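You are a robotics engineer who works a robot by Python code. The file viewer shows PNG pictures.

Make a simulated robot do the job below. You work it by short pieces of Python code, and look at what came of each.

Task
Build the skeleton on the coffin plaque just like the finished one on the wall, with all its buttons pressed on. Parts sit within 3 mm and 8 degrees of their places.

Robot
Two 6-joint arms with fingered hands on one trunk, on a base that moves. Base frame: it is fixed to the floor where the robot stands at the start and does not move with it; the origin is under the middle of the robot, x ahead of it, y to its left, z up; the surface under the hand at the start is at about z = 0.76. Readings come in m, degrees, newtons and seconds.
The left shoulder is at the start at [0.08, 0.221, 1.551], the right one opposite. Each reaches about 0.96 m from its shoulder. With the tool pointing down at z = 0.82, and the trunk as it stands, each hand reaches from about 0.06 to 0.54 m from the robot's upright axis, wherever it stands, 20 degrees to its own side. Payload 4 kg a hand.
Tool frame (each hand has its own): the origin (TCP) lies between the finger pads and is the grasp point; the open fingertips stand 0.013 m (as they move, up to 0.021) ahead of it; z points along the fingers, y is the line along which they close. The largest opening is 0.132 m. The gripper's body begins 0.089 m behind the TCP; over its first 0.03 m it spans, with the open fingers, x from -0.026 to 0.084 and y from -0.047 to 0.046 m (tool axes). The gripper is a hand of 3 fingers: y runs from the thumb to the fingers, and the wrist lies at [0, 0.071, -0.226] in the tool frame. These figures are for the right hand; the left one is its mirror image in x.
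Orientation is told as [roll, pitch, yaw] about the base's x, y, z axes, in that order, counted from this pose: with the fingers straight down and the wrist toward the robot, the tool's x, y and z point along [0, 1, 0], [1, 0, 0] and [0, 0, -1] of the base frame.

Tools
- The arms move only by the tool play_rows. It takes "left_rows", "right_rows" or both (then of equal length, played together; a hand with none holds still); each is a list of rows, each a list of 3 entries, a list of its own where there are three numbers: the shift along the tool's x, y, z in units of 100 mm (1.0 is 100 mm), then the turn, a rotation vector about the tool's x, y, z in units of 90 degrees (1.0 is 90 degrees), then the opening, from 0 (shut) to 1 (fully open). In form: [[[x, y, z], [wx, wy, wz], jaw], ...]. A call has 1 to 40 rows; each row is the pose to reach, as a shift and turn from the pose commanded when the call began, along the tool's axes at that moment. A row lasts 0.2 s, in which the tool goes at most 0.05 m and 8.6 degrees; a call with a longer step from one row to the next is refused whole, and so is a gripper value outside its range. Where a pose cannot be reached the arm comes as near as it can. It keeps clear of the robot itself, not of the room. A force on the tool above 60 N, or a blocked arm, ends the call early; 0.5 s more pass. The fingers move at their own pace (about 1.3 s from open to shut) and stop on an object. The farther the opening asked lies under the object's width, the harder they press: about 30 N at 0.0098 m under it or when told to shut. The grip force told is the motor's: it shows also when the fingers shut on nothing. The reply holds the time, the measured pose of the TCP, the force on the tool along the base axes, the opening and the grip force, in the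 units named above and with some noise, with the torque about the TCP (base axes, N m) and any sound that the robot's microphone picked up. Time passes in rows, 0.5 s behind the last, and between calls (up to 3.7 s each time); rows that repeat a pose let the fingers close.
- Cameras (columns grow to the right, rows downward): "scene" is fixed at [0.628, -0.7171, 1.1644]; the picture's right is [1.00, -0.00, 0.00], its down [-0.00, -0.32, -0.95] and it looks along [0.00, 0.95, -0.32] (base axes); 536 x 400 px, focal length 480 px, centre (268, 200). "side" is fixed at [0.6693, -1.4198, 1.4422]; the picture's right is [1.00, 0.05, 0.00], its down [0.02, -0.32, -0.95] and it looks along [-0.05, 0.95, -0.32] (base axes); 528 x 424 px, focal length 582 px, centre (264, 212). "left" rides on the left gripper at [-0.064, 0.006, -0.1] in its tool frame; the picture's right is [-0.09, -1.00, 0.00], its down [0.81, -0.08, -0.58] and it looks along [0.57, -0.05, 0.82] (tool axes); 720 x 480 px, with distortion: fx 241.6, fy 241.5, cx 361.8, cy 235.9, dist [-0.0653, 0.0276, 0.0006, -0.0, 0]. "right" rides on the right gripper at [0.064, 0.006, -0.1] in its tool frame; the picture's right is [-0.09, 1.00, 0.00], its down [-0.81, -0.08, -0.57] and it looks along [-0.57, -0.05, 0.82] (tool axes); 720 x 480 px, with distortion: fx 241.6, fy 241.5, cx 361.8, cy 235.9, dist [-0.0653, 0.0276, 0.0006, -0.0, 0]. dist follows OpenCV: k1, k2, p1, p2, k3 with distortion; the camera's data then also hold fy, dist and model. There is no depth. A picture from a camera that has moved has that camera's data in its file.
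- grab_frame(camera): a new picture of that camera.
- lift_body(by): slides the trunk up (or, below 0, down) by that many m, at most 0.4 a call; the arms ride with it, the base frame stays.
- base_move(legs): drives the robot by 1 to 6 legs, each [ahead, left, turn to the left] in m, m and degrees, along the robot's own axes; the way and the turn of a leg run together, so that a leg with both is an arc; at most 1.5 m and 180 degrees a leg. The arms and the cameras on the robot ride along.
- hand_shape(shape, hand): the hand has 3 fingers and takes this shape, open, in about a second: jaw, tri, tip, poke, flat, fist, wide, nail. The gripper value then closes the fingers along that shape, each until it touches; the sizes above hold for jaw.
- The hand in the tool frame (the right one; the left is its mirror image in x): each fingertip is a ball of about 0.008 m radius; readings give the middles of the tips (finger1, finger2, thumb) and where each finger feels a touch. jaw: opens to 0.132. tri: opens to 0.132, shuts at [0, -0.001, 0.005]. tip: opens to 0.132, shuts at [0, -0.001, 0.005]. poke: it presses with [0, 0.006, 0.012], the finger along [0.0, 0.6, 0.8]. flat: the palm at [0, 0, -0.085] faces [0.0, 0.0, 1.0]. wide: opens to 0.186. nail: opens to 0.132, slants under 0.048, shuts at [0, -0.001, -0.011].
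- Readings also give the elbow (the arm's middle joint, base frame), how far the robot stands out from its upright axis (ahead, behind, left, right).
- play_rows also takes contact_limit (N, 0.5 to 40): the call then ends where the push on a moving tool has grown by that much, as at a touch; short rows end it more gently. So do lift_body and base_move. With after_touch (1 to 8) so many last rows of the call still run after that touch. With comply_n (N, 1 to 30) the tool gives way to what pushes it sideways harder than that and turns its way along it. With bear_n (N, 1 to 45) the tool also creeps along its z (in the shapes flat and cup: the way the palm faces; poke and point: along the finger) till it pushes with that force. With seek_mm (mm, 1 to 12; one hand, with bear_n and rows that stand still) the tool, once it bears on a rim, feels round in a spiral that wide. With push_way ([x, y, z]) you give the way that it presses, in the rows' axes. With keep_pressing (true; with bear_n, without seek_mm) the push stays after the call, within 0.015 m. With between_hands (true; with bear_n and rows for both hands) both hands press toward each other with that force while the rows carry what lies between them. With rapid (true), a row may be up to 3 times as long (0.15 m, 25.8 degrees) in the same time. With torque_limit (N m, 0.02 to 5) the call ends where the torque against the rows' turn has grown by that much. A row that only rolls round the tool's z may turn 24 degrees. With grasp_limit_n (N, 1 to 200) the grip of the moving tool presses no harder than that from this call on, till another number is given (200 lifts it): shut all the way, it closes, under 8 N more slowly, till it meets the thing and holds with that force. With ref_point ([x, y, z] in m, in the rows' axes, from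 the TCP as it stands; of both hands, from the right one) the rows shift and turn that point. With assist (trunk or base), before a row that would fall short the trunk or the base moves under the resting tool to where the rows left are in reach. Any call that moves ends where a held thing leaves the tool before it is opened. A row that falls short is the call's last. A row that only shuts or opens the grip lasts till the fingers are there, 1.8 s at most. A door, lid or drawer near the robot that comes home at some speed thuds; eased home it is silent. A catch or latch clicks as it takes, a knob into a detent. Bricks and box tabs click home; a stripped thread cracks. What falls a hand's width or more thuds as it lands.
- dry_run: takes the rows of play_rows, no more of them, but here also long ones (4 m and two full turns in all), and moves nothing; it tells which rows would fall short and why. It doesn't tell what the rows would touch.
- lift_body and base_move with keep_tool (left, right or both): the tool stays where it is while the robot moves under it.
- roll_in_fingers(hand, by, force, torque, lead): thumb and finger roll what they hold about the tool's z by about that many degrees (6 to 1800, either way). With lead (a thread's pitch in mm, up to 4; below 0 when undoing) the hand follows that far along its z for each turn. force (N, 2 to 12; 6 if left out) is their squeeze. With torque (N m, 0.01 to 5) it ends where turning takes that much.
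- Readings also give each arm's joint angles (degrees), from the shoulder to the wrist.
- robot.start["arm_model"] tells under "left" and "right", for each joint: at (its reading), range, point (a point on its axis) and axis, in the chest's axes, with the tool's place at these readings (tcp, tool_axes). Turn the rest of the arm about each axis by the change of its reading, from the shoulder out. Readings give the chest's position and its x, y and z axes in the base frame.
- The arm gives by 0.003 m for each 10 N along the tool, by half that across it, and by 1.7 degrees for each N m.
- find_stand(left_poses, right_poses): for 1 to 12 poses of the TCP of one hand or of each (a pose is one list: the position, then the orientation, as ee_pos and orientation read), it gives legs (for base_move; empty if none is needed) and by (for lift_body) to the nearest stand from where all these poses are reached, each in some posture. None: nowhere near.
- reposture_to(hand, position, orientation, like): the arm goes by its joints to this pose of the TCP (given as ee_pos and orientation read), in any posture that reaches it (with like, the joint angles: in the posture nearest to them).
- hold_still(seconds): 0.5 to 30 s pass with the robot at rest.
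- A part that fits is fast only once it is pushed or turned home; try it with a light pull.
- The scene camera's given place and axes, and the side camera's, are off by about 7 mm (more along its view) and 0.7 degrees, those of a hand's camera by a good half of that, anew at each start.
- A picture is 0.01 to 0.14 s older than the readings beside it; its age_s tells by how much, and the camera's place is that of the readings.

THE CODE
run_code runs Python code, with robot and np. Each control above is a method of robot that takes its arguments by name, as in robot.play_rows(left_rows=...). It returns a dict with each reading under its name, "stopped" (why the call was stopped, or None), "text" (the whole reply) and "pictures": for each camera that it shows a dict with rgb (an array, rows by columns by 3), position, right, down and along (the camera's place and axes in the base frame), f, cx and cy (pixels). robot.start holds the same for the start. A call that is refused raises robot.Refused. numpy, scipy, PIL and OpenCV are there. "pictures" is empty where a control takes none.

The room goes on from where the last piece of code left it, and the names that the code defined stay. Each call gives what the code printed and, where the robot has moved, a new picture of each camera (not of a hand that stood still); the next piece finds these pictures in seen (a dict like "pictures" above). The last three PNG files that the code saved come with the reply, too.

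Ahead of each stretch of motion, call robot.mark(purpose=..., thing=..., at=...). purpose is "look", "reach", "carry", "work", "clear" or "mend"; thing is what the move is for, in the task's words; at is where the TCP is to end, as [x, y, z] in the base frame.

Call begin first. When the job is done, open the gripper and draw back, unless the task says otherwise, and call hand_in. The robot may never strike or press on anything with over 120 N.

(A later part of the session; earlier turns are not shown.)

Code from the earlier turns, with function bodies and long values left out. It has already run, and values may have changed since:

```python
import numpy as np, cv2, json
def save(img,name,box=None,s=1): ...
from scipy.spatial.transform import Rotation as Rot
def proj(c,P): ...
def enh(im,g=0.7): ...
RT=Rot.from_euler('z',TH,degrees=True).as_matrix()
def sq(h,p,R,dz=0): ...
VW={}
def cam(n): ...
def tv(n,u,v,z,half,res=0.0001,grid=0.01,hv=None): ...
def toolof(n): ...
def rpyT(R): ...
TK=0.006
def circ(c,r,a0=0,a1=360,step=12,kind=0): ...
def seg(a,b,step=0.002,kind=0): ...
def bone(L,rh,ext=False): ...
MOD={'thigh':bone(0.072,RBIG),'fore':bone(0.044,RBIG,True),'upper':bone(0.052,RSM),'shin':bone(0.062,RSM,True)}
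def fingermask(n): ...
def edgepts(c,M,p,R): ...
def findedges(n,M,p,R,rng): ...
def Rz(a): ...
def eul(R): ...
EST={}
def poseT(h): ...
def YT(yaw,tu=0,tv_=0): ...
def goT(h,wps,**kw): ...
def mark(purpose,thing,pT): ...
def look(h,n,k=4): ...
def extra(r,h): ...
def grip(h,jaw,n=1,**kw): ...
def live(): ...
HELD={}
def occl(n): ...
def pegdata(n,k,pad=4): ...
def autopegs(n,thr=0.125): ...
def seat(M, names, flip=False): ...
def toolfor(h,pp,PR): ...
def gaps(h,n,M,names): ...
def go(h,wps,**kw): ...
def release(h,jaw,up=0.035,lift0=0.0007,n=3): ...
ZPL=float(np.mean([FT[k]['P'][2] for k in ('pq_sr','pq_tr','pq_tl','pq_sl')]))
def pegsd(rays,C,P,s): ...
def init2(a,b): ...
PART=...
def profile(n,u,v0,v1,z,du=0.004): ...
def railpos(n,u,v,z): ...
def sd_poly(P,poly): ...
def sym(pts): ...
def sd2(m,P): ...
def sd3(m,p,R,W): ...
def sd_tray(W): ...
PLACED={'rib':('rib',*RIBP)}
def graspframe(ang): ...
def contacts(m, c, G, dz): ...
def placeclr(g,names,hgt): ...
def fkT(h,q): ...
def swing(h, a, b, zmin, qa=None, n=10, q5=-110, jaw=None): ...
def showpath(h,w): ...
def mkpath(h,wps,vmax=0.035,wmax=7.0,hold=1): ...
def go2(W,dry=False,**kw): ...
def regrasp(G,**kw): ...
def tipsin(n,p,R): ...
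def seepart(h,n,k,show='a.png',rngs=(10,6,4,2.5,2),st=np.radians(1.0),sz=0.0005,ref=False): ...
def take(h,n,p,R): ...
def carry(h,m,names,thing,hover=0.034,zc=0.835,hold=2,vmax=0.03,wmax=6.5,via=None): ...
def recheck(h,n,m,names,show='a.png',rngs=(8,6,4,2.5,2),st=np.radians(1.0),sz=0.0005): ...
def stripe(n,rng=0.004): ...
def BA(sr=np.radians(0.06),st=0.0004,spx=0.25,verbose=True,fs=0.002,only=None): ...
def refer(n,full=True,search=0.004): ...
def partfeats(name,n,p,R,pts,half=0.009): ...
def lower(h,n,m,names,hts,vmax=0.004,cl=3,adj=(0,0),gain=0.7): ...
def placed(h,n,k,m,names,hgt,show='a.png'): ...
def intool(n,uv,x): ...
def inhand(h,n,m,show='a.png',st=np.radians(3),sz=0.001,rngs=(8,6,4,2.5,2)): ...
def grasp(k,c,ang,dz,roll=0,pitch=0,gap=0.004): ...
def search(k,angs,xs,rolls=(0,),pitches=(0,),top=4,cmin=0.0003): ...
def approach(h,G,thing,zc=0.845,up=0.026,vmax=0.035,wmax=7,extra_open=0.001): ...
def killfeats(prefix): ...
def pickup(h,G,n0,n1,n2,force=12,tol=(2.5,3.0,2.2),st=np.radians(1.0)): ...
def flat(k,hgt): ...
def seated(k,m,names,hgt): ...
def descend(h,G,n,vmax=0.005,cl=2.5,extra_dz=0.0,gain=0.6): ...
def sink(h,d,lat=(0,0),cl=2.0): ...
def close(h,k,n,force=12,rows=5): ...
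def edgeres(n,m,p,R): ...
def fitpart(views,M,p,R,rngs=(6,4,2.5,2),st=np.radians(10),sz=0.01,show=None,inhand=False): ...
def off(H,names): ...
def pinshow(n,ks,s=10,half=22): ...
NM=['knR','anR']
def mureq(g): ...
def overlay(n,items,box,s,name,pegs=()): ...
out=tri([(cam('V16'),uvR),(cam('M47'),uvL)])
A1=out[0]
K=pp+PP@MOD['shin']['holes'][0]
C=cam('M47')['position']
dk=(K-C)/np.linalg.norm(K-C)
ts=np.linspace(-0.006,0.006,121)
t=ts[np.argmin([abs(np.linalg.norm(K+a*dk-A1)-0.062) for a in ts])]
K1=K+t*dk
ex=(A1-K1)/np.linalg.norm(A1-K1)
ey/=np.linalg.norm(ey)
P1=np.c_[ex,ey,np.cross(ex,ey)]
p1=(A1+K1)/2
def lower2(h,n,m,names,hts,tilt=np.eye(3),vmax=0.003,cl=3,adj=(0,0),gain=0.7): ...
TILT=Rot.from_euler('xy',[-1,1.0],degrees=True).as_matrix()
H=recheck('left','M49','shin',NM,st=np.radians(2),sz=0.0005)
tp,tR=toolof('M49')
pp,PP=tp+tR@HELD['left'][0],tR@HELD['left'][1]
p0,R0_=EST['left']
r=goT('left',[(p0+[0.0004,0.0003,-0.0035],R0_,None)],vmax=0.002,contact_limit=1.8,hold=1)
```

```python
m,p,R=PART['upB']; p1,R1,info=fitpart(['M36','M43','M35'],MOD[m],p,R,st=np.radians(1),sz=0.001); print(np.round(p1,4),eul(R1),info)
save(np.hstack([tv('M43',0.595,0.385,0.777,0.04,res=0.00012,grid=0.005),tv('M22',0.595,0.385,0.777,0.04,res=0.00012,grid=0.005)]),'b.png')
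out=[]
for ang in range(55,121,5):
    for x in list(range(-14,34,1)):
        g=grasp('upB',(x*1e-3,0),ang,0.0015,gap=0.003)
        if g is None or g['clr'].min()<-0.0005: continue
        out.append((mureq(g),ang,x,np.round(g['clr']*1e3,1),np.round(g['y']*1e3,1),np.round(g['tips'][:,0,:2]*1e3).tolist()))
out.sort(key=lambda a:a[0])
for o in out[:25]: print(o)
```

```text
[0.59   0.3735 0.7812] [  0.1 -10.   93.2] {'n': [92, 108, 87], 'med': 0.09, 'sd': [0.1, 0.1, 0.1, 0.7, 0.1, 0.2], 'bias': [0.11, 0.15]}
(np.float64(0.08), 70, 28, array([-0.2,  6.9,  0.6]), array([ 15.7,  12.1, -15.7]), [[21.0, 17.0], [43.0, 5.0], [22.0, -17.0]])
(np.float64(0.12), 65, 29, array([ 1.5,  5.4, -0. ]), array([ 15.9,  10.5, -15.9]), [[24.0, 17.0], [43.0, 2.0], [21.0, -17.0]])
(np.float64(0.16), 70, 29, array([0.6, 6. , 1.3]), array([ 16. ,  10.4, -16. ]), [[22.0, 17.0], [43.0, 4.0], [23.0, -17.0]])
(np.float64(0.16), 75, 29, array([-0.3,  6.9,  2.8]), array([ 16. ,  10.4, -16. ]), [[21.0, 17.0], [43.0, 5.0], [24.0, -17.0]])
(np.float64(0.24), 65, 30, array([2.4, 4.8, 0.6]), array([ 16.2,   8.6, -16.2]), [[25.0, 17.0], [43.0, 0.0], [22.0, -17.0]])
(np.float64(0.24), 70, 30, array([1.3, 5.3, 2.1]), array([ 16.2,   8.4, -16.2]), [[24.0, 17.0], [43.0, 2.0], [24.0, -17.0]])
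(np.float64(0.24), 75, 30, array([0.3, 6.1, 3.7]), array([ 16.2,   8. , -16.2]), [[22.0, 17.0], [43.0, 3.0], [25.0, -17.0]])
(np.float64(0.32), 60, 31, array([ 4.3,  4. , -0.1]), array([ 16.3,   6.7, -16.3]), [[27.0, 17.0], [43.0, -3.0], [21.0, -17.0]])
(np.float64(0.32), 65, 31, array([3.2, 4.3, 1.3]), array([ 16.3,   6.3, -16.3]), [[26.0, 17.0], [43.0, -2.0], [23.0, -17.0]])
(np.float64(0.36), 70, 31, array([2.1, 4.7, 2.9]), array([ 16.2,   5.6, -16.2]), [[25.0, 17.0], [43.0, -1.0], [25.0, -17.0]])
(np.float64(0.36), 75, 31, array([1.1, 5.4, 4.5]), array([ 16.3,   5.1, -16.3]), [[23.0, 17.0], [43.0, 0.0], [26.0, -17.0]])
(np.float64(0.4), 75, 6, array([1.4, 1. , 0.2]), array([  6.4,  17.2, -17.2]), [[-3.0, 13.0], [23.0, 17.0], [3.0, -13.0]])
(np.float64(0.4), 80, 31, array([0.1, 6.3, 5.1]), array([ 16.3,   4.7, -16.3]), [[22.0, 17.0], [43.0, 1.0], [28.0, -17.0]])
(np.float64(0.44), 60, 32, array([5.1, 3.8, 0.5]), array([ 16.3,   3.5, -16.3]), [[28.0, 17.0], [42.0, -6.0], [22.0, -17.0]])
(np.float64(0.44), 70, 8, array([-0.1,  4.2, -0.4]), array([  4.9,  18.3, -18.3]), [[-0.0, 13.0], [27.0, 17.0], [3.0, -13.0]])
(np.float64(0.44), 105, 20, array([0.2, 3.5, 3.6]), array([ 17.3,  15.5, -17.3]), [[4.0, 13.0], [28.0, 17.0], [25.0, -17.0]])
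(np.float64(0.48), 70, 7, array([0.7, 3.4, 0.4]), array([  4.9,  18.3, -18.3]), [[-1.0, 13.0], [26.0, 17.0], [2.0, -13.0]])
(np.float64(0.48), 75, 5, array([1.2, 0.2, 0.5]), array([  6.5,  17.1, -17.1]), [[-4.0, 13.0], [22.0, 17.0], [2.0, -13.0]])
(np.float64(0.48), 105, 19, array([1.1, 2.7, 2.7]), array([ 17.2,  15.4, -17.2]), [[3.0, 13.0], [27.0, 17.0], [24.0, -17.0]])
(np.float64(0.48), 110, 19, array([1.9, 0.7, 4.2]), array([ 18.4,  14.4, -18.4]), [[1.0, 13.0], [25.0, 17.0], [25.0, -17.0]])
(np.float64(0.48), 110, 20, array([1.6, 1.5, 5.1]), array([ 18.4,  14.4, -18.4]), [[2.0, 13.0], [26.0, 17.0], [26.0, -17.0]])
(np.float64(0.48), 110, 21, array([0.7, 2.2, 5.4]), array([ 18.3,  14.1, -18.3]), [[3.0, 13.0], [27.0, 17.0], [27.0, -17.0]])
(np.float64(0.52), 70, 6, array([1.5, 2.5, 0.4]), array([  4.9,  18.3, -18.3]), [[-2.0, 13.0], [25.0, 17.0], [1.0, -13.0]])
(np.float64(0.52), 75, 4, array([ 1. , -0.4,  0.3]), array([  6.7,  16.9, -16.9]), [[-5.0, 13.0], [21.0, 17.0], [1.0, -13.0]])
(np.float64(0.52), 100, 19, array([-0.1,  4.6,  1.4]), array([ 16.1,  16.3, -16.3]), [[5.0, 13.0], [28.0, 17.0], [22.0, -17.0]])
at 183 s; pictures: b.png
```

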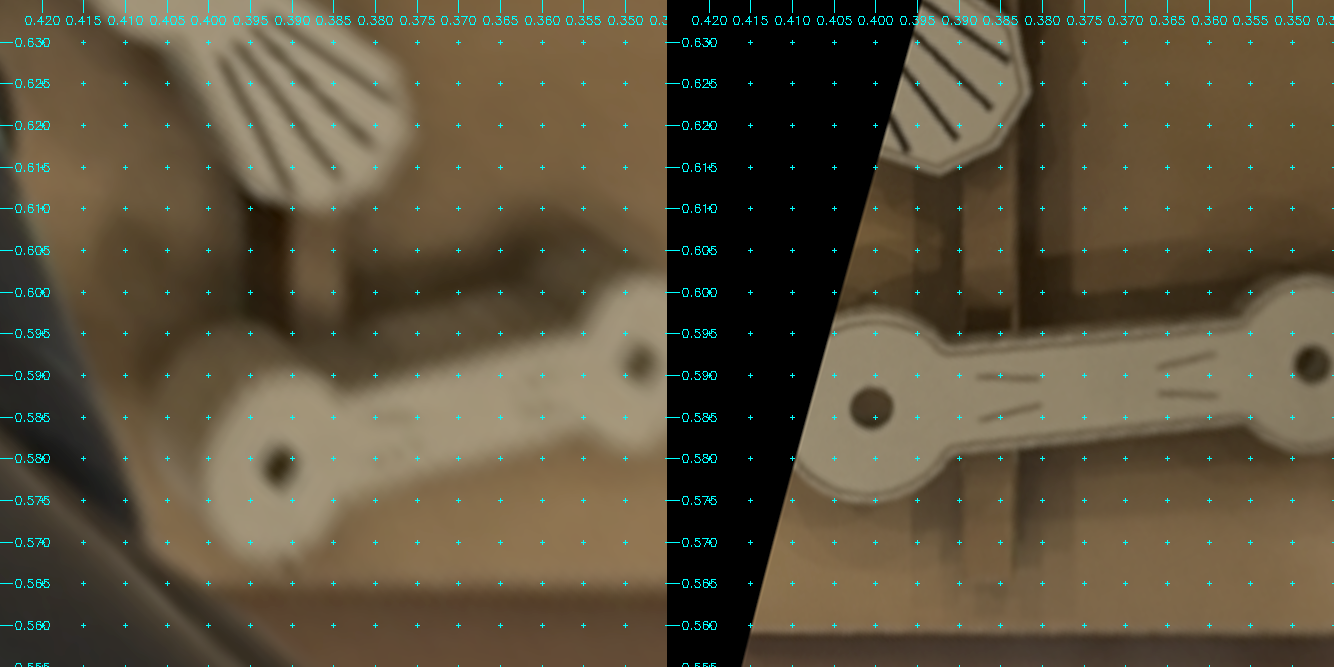

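```python
PART['upB']=('upper',p1,R1)
G=grasp('upB',(0.0282,0),68,0.0012,gap=0.0035); print(np.round(G['clr']*1e3,1),G['open'],np.round(G['tcp'],4),np.round(rpyT(G['R'])),mureq(G),sq('left',G['tcp'],RT@G['R']))
NM=['elR','shR']
c,Rp=placeclr(G,NM,0.0114); print(np.round(c*1e3,1),np.round(rpyT(Rp)),sq('left',np.array([0.78,-0.019,0.80]),RT@Rp))
killfeats('uB_')
approach('left',G,'upper arm',zc=0.85,extra_open=0.0)
p,R=seepart('left','M51','upB',ref=True,st=np.radians(0.7),sz=0.0004)
```

```text
[-0.1  5.8 -0.3] 0.022599999999996602 [0.5907 0.3999 0.7892] [ -9.  -4. 161.] 0.08 [25, -9, 115, 19, -74, 133] m32
[-0.8 -3.6  0.3] [  0.   0. 128.] [-23, 26, 73, 21, -64, 147] m25
left rows 17 unreached 0 margin 21.5 max joint step 5 end q [ 24  -8 119  19 -78 135]
left T [0.5919 0.3952 0.8137] rpyT [ -8.9  -3.9 161.5] F [0.4, -0.3, 0.1] op 0.0229 grip 0.1 q [ 24  -9 119  19 -78 135]
t 186.5 stopped: None
['left_mean force: [-0.22, 0.35, -0.36]', 'left_ft_torque: [0.01, -0.01, 0.0]', 'left_fingertips: [[-0.0124, 0.02, 0.0057], [0.0111, 0.0191, 0.0047], [0.0001, -0.0207, 0.0036]]', "left joints allow a turn about the tool's z of: [60.0, -30.0]"]
  M51 ; 3 line pts rms 0.02 e [ 0. -0. -0.] [ 0. -0.  0.]
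upB moved [-0.  -0.4  0. ] [ 0.  -0.1 -0.1] {'n': [114], 'med': 0.1, 'sd': [0.1, 0.2, 0.4, 0.6, 0.3, 0.2], 'bias': [0.24, 0.06]} 
 tips in part [[46.1, 11.6, 22.2], [24.0, 19.5, 23.3], [19.3, -21.5, 24.3]]
at 187 s; pictures: scene, left, side, a.png
```

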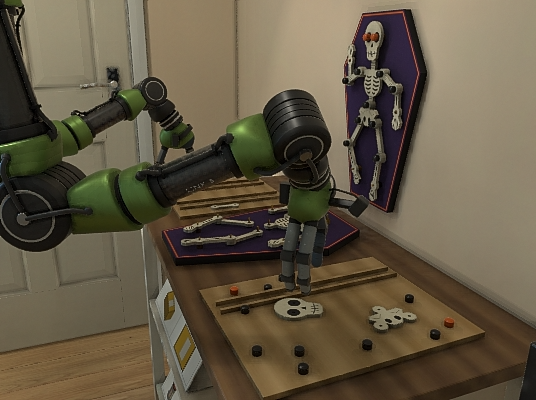

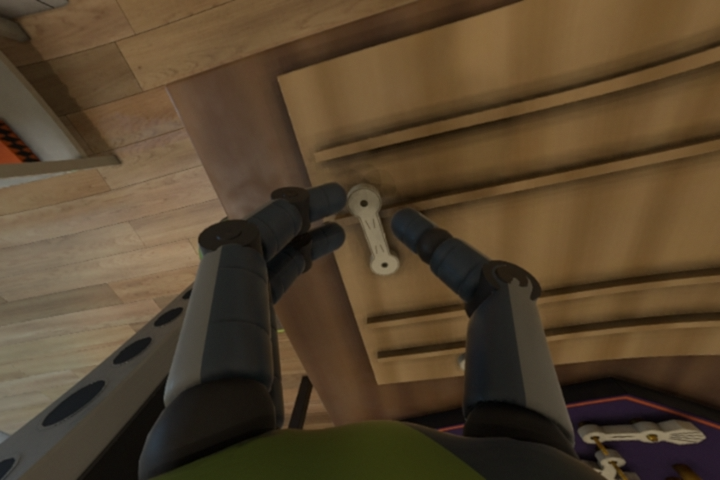

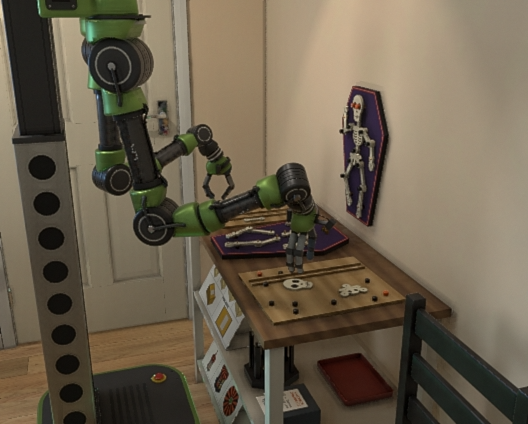

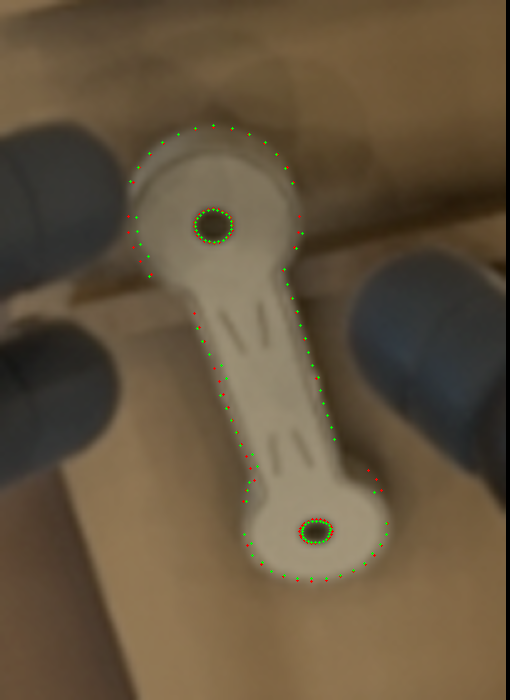

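```python
PART['upB']=('upper',p,R); G=regrasp(G,ang=70,c=(0.0285,0),dz=0.0012); G['tcp']=G['tcp']+G['R']@[0,0.0005,0]; print(np.round(G['clr']*1e3,1))
ok=pickup('left',G,'M51','M52','M53',tol=(1.3,3.0,2.0)); print(ok)
```

```text
[-0.4  6.3  0.2]
left rows 8 unreached 0 margin 28.6 max joint step 1 end q [ 24  -9 115  18 -73 135]
left T [0.5905 0.3993 0.7895] rpyT [ -9.5  -3.4 163.4] F [0.5, -0.5, -0.4] op 0.0229 grip 0.0 q [ 24 -10 116  18 -73 135]
t 188.3 stopped: None
['left_ft_torque: [-0.01, -0.01, 0.02]', 'left_fingertips: [[-0.0124, 0.02, 0.0057], [0.0111, 0.0191, 0.0047], [0.0001, -0.0207, 0.0036]]', "left joints allow a turn about the tool's z of: [60.0, -30.0]"]
upB moved [-0.4 -0.9  0. ] [ 0.1 -0.2 -0.1] {'n': [116], 'med': 0.12, 'sd': [0.1, 0.2, 0.4, 0.5, 0.2, 0.2], 'bias': [0.21, 0.19]} 
 tips in part [[46.9, 12.9, -3.4], [24.5, 20.1, -2.4], [21.3, -21.1, -1.2]]
tips off plan (tool axes) [-0.8  0.1  0.2] heights over mid [-0.4  0.6  1.8]
left T [0.5905 0.3993 0.7896] rpyT [ -9.5  -3.4 163.4] F [-0.6, -0.4, -0.3] op 0.0121 grip 9.6 q [ 24 -10 116  18 -73 135]
t 190.1 stopped: None
['left_mean force: [-0.08, 0.01, 0.15]', 'left_ft_torque: [0.0, -0.04, -0.03]', 'left_fingertips: [[-0.0115, 0.0064, 0.0045], [0.0123, 0.0168, 0.0051], [0.0006, -0.0139, 0.0033]]', 'left_touch: [[-0.0047, 0.0047, 0.0037], [0.0091, 0.0121, 0.0043], [0.0021, -0.0079, 0.0024]]', "left joints allow a turn about the tool's z of: [60.0, -30.0]"]
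upB moved [-3.7 -1.3  0.3] [-1.2 -0.2 -3.9] {'n': [91], 'med': 0.13, 'sd': [0.1, 0.5, 0.9, 1.5, 0.5, 0.2], 'bias': [0.25, 0.1]} 
 tips in part [[42.6, -0.3, -2.7], [22.6, 16.3, -2.8], [25.4, -16.5, -1.7]]
True
at 190 s; pictures: scene, left, side, a.png
```

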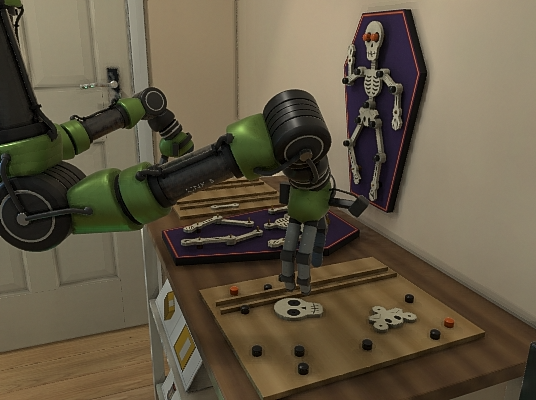

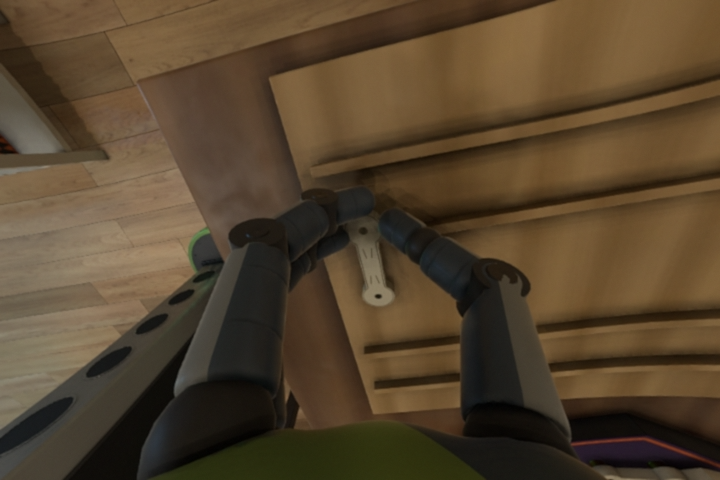

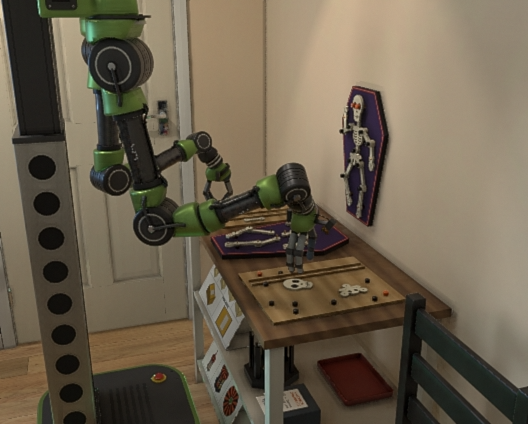

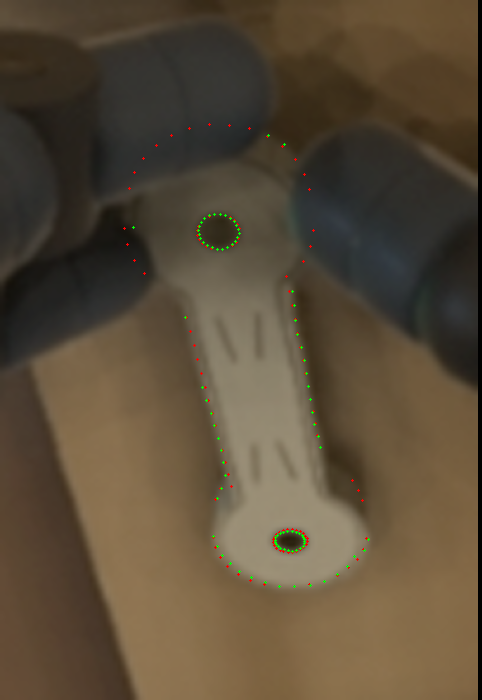

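```python
del PART['upB']
carry('left','upper',NM,'upper arm',hover=0.032,zc=0.84)
H=recheck('left','M54','upper',NM,st=np.radians(2),sz=0.001); print(off(H,NM))
def sideview(n,ref='V16',h='right'):
    look(h,n); VW[n]['e']=VW[ref]['e'].copy(); VW[n]['c'].update({k:VW[ref]['c'][k] for k in ('position','right','down','along')}); VW[n]['out']=True
def heldpose(h,n): tp,tR=toolof(n); return tp+tR@HELD[h][0],tR@HELD[h][1]
sideview('V19'); pp,PP=heldpose('left','M54'); u=proj(cam('V19'),pp).astype(int)
overlay('V19',[('upper',pp,PP)],(u[0]-45,u[1]-40,u[0]+45,u[1]+30),11,'b.png',NM)
```

```text
to [ 0.7844 -0.0173  0.8177] [  0.7  -0.9 133.6] [-23, 27, 74, 17, -65, 155] m17 [-23, 27, 69, 17, -61, 154] m18
left rows 22 unreached 0 margin 16.2 max joint step 5 end q [-23  27  74  17 -65 155]
left T [ 0.7857 -0.0162  0.8206] rpyT [  0.5  -0.5 133.6] F [-0.6, 0.3, 0.3] op 0.0108 grip 8.9 q [-24  26  76  16 -66 156]
t 195.6 stopped: None
['left_mean force: [0.02, -0.2, -0.13]', 'left_ft_torque: [0.01, -0.03, 0.01]', 'left_fingertips: [[-0.0115, 0.0064, 0.0045], [0.0123, 0.0157, 0.0052], [0.0006, -0.0139, 0.0033]]', 'left_touch: [[-0.0062, 0.0047, 0.0042], [0.0078, 0.012, 0.0047], [0.0008, -0.0078, 0.0036]]', "left joints allow a turn about the tool's z of: [110.0, -10.0]"]
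  M54 7 pts rms 0.20 worst tr_b 0.3; 15 line pts rms 0.03 e [ 0.02 -0.01 -0.03] [ 0.3 -0.2  0.4]
in hand moved [-0.7 -0.9 -0.7] [-0.7  1.7  2.4] {'n': [93], 'med': 0.08, 'sd': [0.7, 0.1, 0.8, 1.3, 0.5, 0.2], 'bias': [0.32, 0.37]}
part [-1.   1.6 62. ] hole bottoms minus pegs (mm): [[2.9, 0.1, 34.9], [1.0, 1.1, 33.5]]
[[2.9448646  0.05048802]
 [1.04658396 1.0749556 ]]
at 196 s; pictures: scene, left, side, a.png, b.png
```

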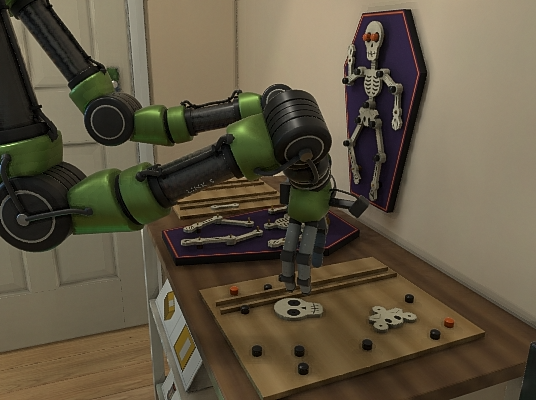

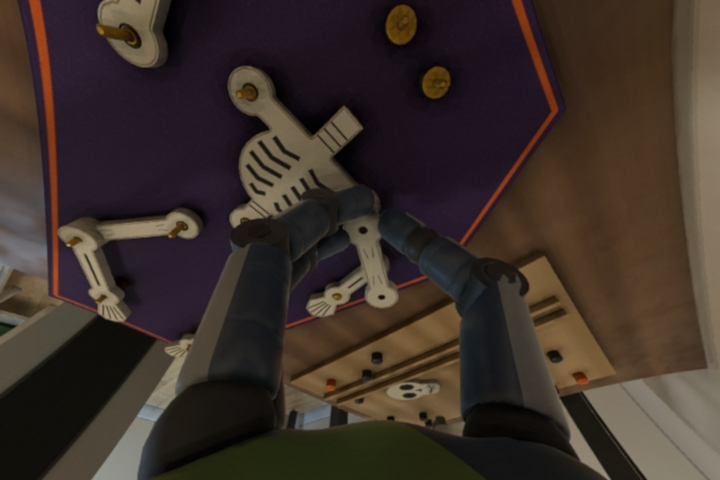

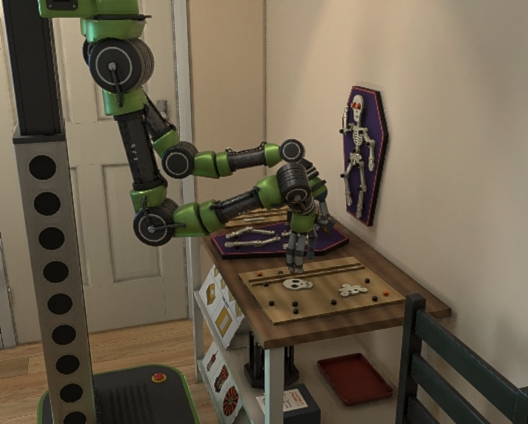

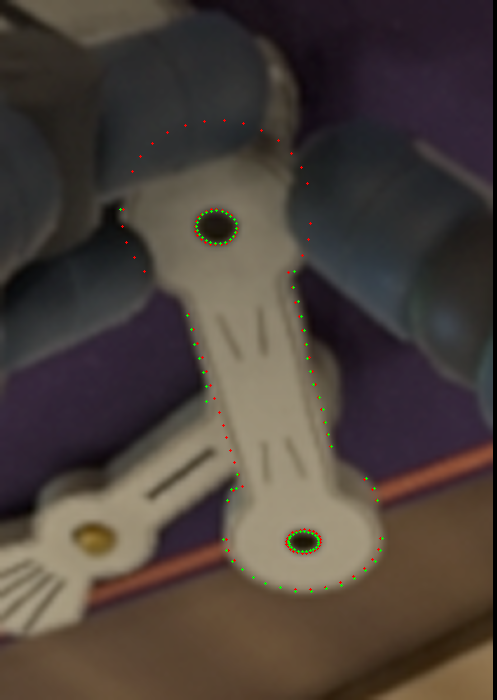

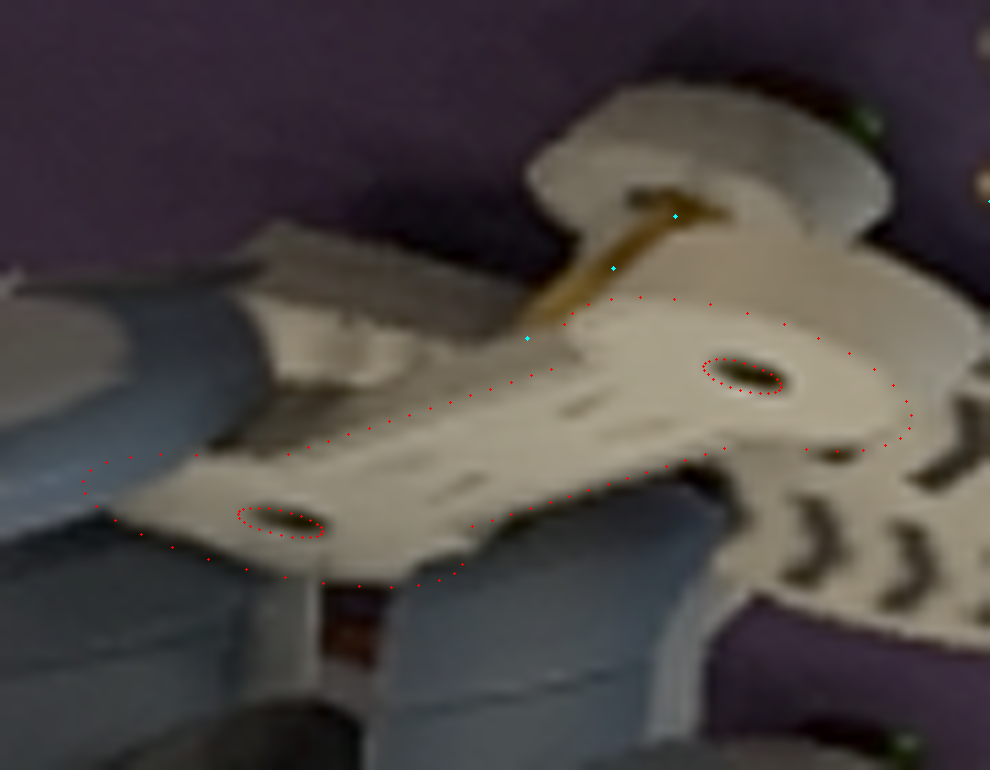

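```python
r=lower2('left','M54','upper',NM,[0.0265],vmax=0.003,cl=2.5,gain=0.85)
H=recheck('left','M55','upper',NM,st=np.radians(1),sz=0.0005); print(off(H,NM))
```

```text
left rows 6 unreached 0 margin 17.2 max joint step 1 end q [-24  27  73  16 -66 153]
left T [ 0.7856 -0.0199  0.8115] rpyT [ -0.9  -2.1 131.6] F [-0.4, 0.6, 0.0] op 0.0108 grip 8.3 q [-24  27  74  16 -66 154]
t 197.0 stopped: None
['left_ft_torque: [0.0, -0.01, -0.01]', 'left_fingertips: [[-0.0115, 0.0064, 0.0045], [0.0123, 0.0157, 0.0052], [0.0006, -0.0139, 0.0033]]', 'left_touch: [[-0.0059, 0.0043, 0.0043], [0.0095, 0.0117, 0.0043], [0.0009, -0.0084, 0.0034]]', "left joints allow a turn about the tool's z of: [100.0, -10.0]"]
  M55 7 pts rms 0.22 worst ribp0 0.4; 15 line pts rms 0.04 e [-0.02 -0.04 -0.03] [-1.2 -0.2 -0.5]
in hand moved [-0.   0.  -0.1] [-0.  0.  0.] {'n': [92], 'med': 0.07, 'sd': [0.4, 0.1, 0.5, 0.9, 0.3, 0.2], 'bias': [0.35, 0.38]}
part [-0.1 -0.1 60. ] hole bottoms minus pegs (mm): [[0.4, -0.5, 26.1], [0.2, -0.4, 26.2]]
[[ 0.41162413 -0.49193788]
 [ 0.15996215 -0.3704319 ]]
at 197 s; pictures: scene, left, side, a.png
```

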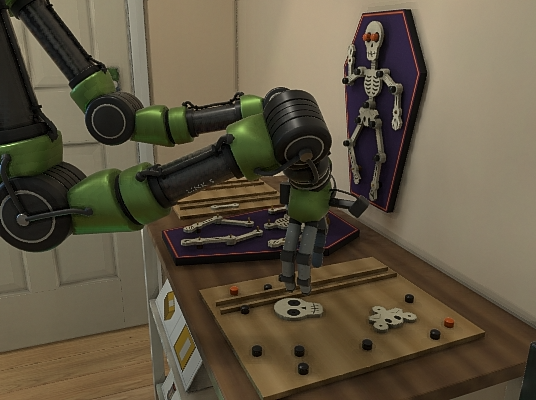

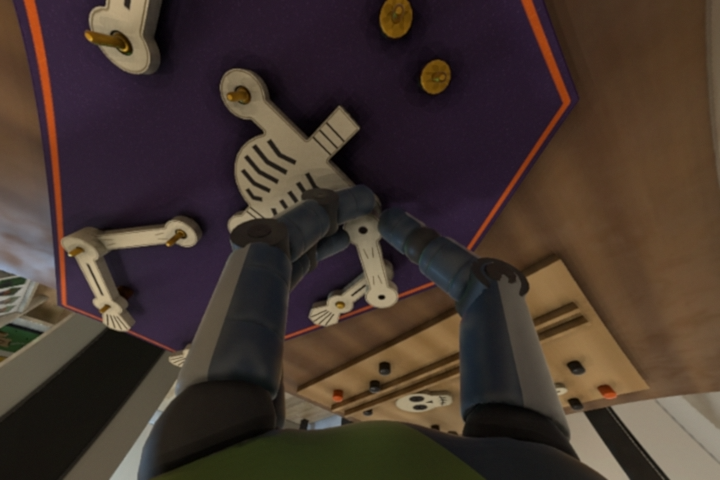

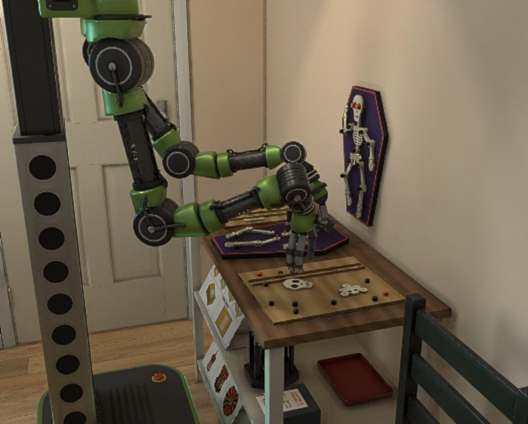

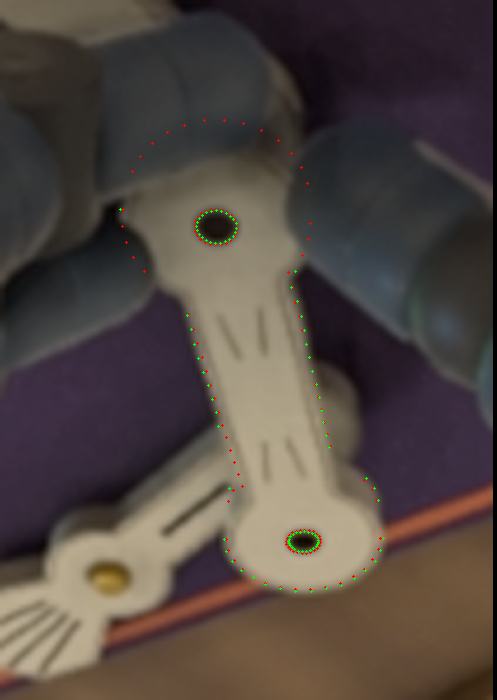

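```python
r=lower2('left','M55','upper',NM,[0.020,0.0145],vmax=0.0025,cl=2.0,gain=0.5)
H=recheck('left','M56','upper',NM,st=np.radians(2),sz=0.0005); print(off(H,NM))
sideview('V20'); pp,PP=heldpose('left','M56'); u=proj(cam('V20'),pp).astype(int)
overlay('V20',[('upper',pp,PP)],(u[0]-45,u[1]-35,u[0]+45,u[1]+25),10,'b.png',NM)
```

```text
left rows 8 unreached 0 margin 19.0 max joint step 1 end q [-24  27  71  16 -64 152]
left T [ 0.7853 -0.0187  0.7996] rpyT [ -0.4  -2.5 131.2] F [0.0, -0.3, 1.7] op 0.0108 grip 8.1 q [-24  27  71  16 -64 152]
t 198.8 stopped: None
['left_ft_torque: [0.01, 0.02, 0.0]', 'left_fingertips: [[-0.0115, 0.0064, 0.0045], [0.0123, 0.0157, 0.0052], [0.0006, -0.0139, 0.0033]]', 'left_touch: [[-0.0063, 0.0048, 0.006], [0.0094, 0.0124, 0.0049], [0.0005, -0.0084, 0.0035]]', "left joints allow a turn about the tool's z of: [90.0, -10.0]"]
  M56 5 pts rms 0.18 worst tr_c 0.3; 13 line pts rms 0.07 e [0.02 0.06 0.01] [ 0.3 -0.  -0.4]
in hand moved [ 0.1  0.1 -0.1] [-0.  -0.2 -0.3] {'n': [97], 'med': 0.12, 'sd': [0.4, 0.1, 0.5, 1.4, 0.4, 0.2], 'bias': [0.06, 0.37]}
part [ 0.4 -0.1 59.2] hole bottoms minus pegs (mm): [[0.1, 0.5, 14.9], [0.5, 0.2, 15.0]]
[[0.11671478 0.47337272]
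 [0.46782633 0.24289078]]
at 199 s; pictures: scene, left, side, a.png, b.png
```

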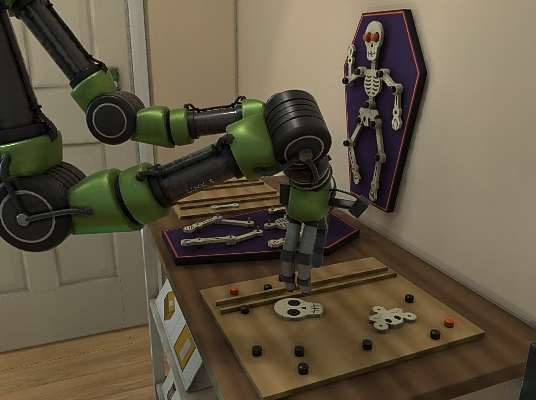

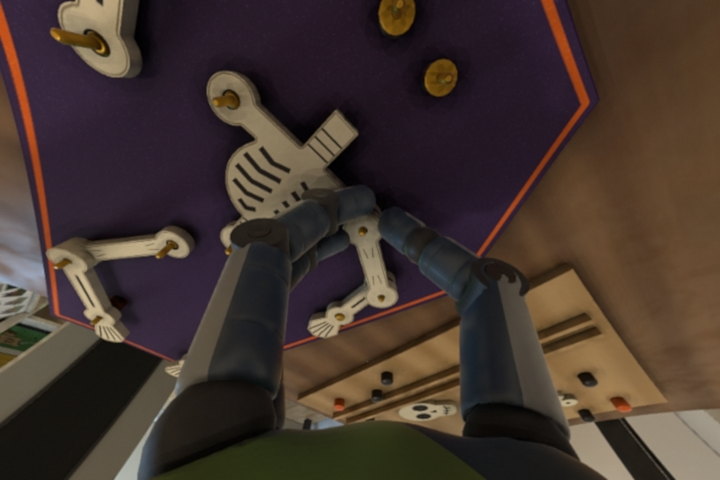

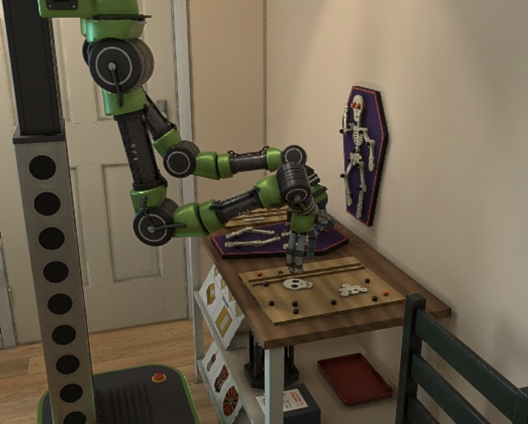

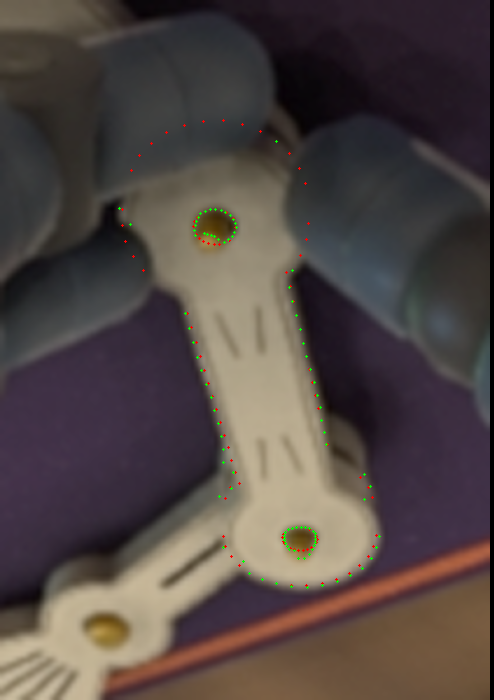

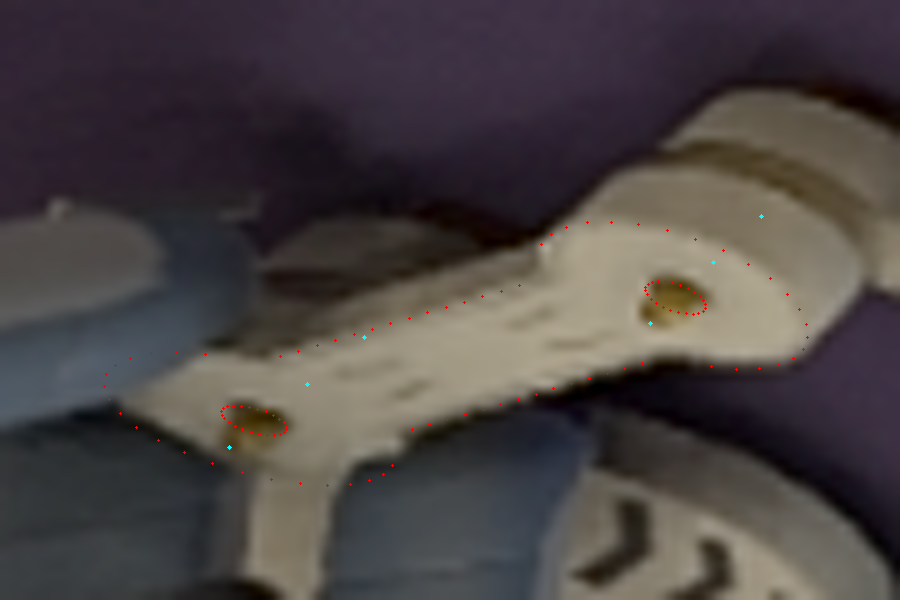

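```python
mark('clear','upper arm',EST['left'][0]+np.array([0,0,0.04]))
release('left',0.2,0.04,lift0=0.0012,n=3)
placed('left','M57','upperR','upper',NM,0.0114)
seated('upperR','upper',NM,0.0112)
sideview('V21'); u=proj(cam('V21'),PLACED['upperR'][1]).astype(int)
overlay('V21',[PLACED['upperR']],(u[0]-45,u[1]-35,u[0]+45,u[1]+25),10,'b.png',NM)
```

```text
left T [ 0.7864 -0.0174  0.8396] rpyT [ -0.4  -2.5 131.2] F [-0.1, -0.2, -0.6] op 0.0265 grip 0.1 q [-24  28  77  15 -70 154]
t 200.7 stopped: None
['left_ft_torque: [-0.02, 0.0, 0.05]', 'left_fingertips: [[-0.0122, 0.0202, 0.0052], [0.0113, 0.021, 0.005], [-0.0002, -0.0223, 0.0036]]', "left joints allow a turn about the tool's z of: [110.0, -10.0]"]
  M57 5 pts rms 0.48 worst ribp0 1.0; 18 line pts rms 0.04 e [-0.01 -0.    0.02] [ 0.5 -0.1  0. ]
upperR [ 0.   0.1 60.7] {'n': [107], 'med': 0.1, 'sd': [0.7, 0.7, 1.6, 1.7, 1.0, 0.2], 'bias': [0.06, 0.26]} 
 holes minus pegs [[0.3, -0.1, 11.8], [-0.5, 0.4, 11.7]]
at 201 s; pictures: scene, left, side, a.png, b.png
```

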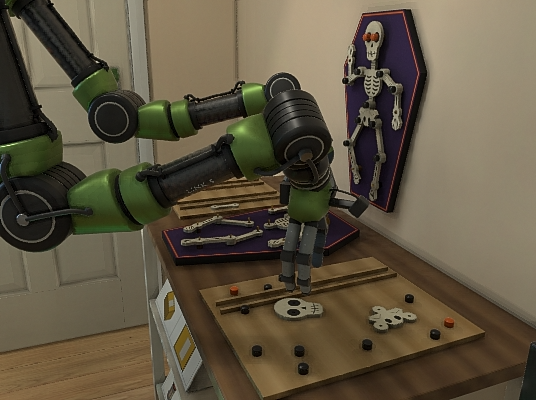

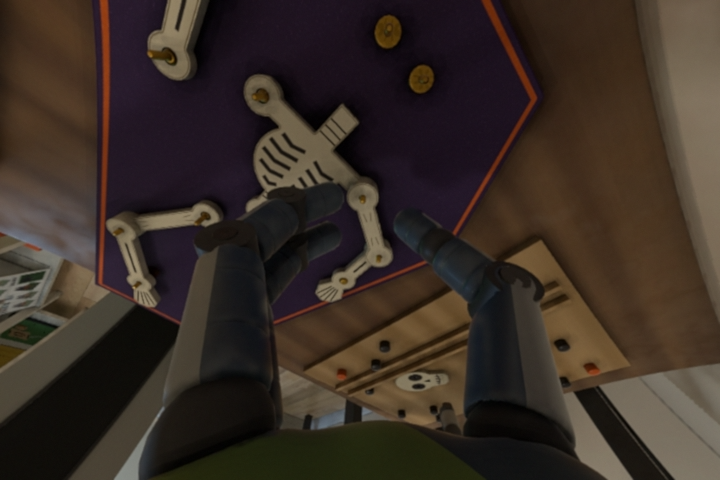

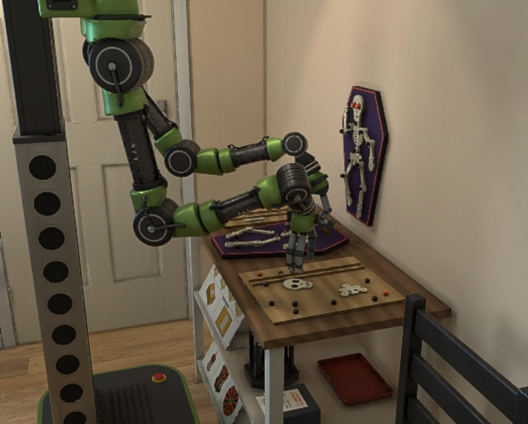

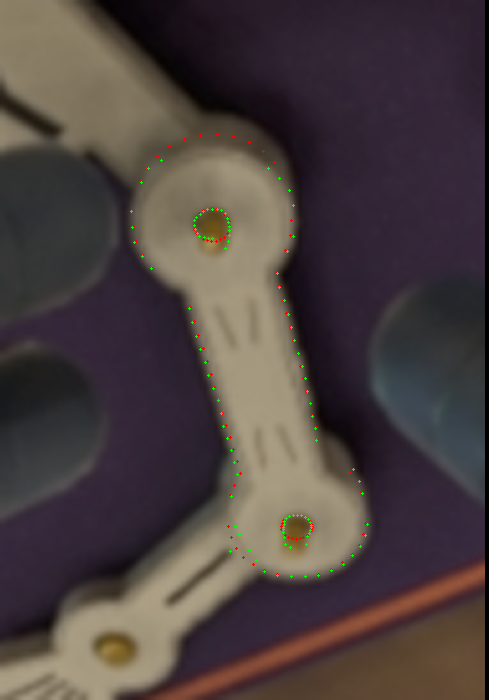

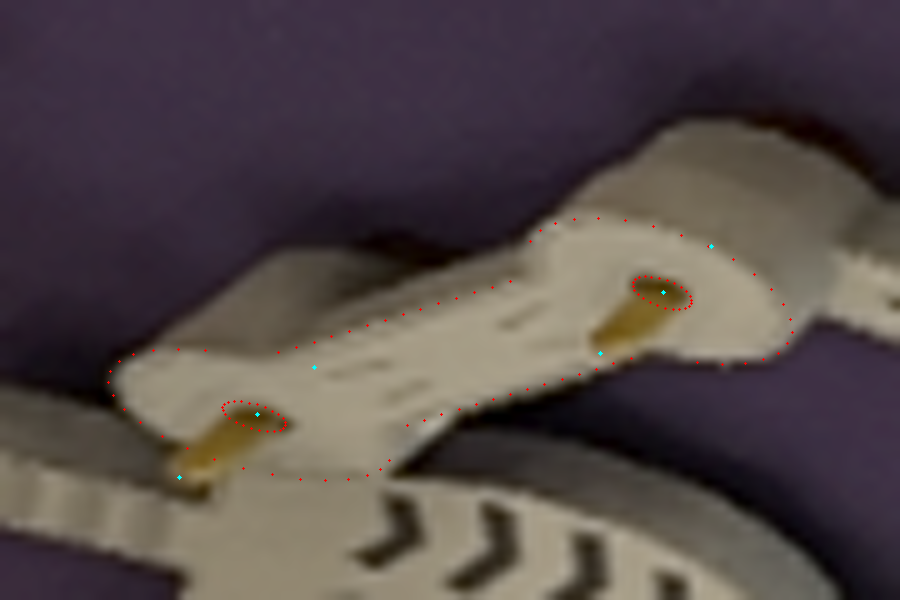

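```python
killfeats('ribp0')
a=cv2.resize(enh(VW['M57']['c']['rgb'][150:340,170:570],0.55),None,fx=3,fy=3,interpolation=cv2.INTER_CUBIC)
b=cv2.resize(enh(VW['V21']['c']['rgb'][150:350,140:640],0.6),None,fx=2.4,fy=2.4,interpolation=cv2.INTER_CUBIC)
save(np.vstack([a,b]),'a.png')
print(VW['M57']['tips'],VW['V21']['tips'])
tp,tR=toolof('M57'); u=proj(cam('V21'),tp+tR@[0,0,-0.01]); print(u)
u=u.astype(int); save(cv2.resize(enh(VW['V21']['c']['rgb'][max(0,u[1]-45):u[1]+35,max(0,u[0]-70):u[0]+70],0.6),None,fx=8,fy=8,interpolation=cv2.INTER_CUBIC),'b.png')
for n in VW:
    if 'tips' in VW[n] and n.startswith('V'): print(n,np.round(VW[n]['tips']*1e3).tolist(),np.round(toolof(n)[0],3))
```

```text
[[-0.0122  0.0202  0.0052]
 [ 0.0113  0.021   0.005 ]
 [-0.0002 -0.0223  0.0036]] [[ 0.012   0.0443  0.0054]
 [-0.0127  0.0454  0.0051]
 [ 0.0002 -0.0456  0.0042]]
[-27.74907368 382.46889306]
V3 [[11.0, 40.0, 1.0], [-12.0, 40.0, 2.0], [-1.0, -42.0, 0.0]] [ 0.785 -0.235  0.784]
V4 [[12.0, 41.0, 1.0], [-12.0, 40.0, 2.0], [-1.0, -42.0, 0.0]] [ 0.787 -0.233  0.779]
V5 [[12.0, 27.0, -10.0], [-12.0, 35.0, -6.0], [-0.0, -36.0, -7.0]] [ 0.786 -0.233  0.779]
V6 [[12.0, 74.0, 5.0], [-12.0, 73.0, 5.0], [1.0, -76.0, 4.0]] [ 0.787 -0.234  0.794]
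V7 [[12.0, 26.0, 6.0], [-12.0, 36.0, 5.0], [0.0, -37.0, 4.0]] [ 0.784 -0.233  0.783]
V8 [[12.0, 65.0, 6.0], [-12.0, 64.0, 6.0], [-0.0, -66.0, 3.0]] [ 0.821 -0.235  0.801]
V9 [[12.0, 65.0, 6.0], [-12.0, 64.0, 6.0], [-0.0, -66.0, 3.0]] [ 0.822 -0.233  0.785]
V10 [[12.0, 57.0, 5.0], [-12.0, 55.0, 5.0], [-1.0, -56.0, 5.0]] [ 0.823 -0.233  0.785]
V11 [[12.0, 57.0, 5.0], [-12.0, 55.0, 5.0], [-1.0, -56.0, 5.0]] [0.779 0.018 0.821]
V12 [[12.0, 57.0, 5.0], [-12.0, 55.0, 5.0], [-1.0, -56.0, 5.0]] [0.78  0.021 0.798]
V13 [[12.0, 57.0, 5.0], [-13.0, 56.0, 6.0], [-1.0, -56.0, 5.0]] [0.779 0.02  0.792]
V14 [[12.0, 64.0, 5.0], [-13.0, 63.0, 5.0], [0.0, -65.0, 4.0]] [0.778 0.019 0.831]
V15 [[12.0, 44.0, 5.0], [-13.0, 45.0, 5.0], [0.0, -46.0, 4.0]] [ 0.647 -0.295  0.837]
V16 [[12.0, 44.0, 5.0], [-13.0, 45.0, 5.0], [0.0, -46.0, 4.0]] [ 0.647 -0.296  0.837]
V17 [[12.0, 44.0, 5.0], [-13.0, 45.0, 5.0], [0.0, -46.0, 4.0]] [ 0.647 -0.296  0.837]
V18 [[12.0, 44.0, 5.0], [-13.0, 45.0, 5.0], [0.0, -46.0, 4.0]] [ 0.647 -0.296  0.837]
V19 [[12.0, 44.0, 5.0], [-13.0, 45.0, 5.0], [0.0, -46.0, 4.0]] [ 0.647 -0.296  0.837]
V20 [[12.0, 44.0, 5.0], [-13.0, 45.0, 5.0], [0.0, -46.0, 4.0]] [ 0.647 -0.296  0.837]
V21 [[12.0, 44.0, 5.0], [-13.0, 45.0, 5.0], [0.0, -46.0, 4.0]] [ 0.647 -0.296  0.837]
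at 201 s; pictures: a.png, b.png
```

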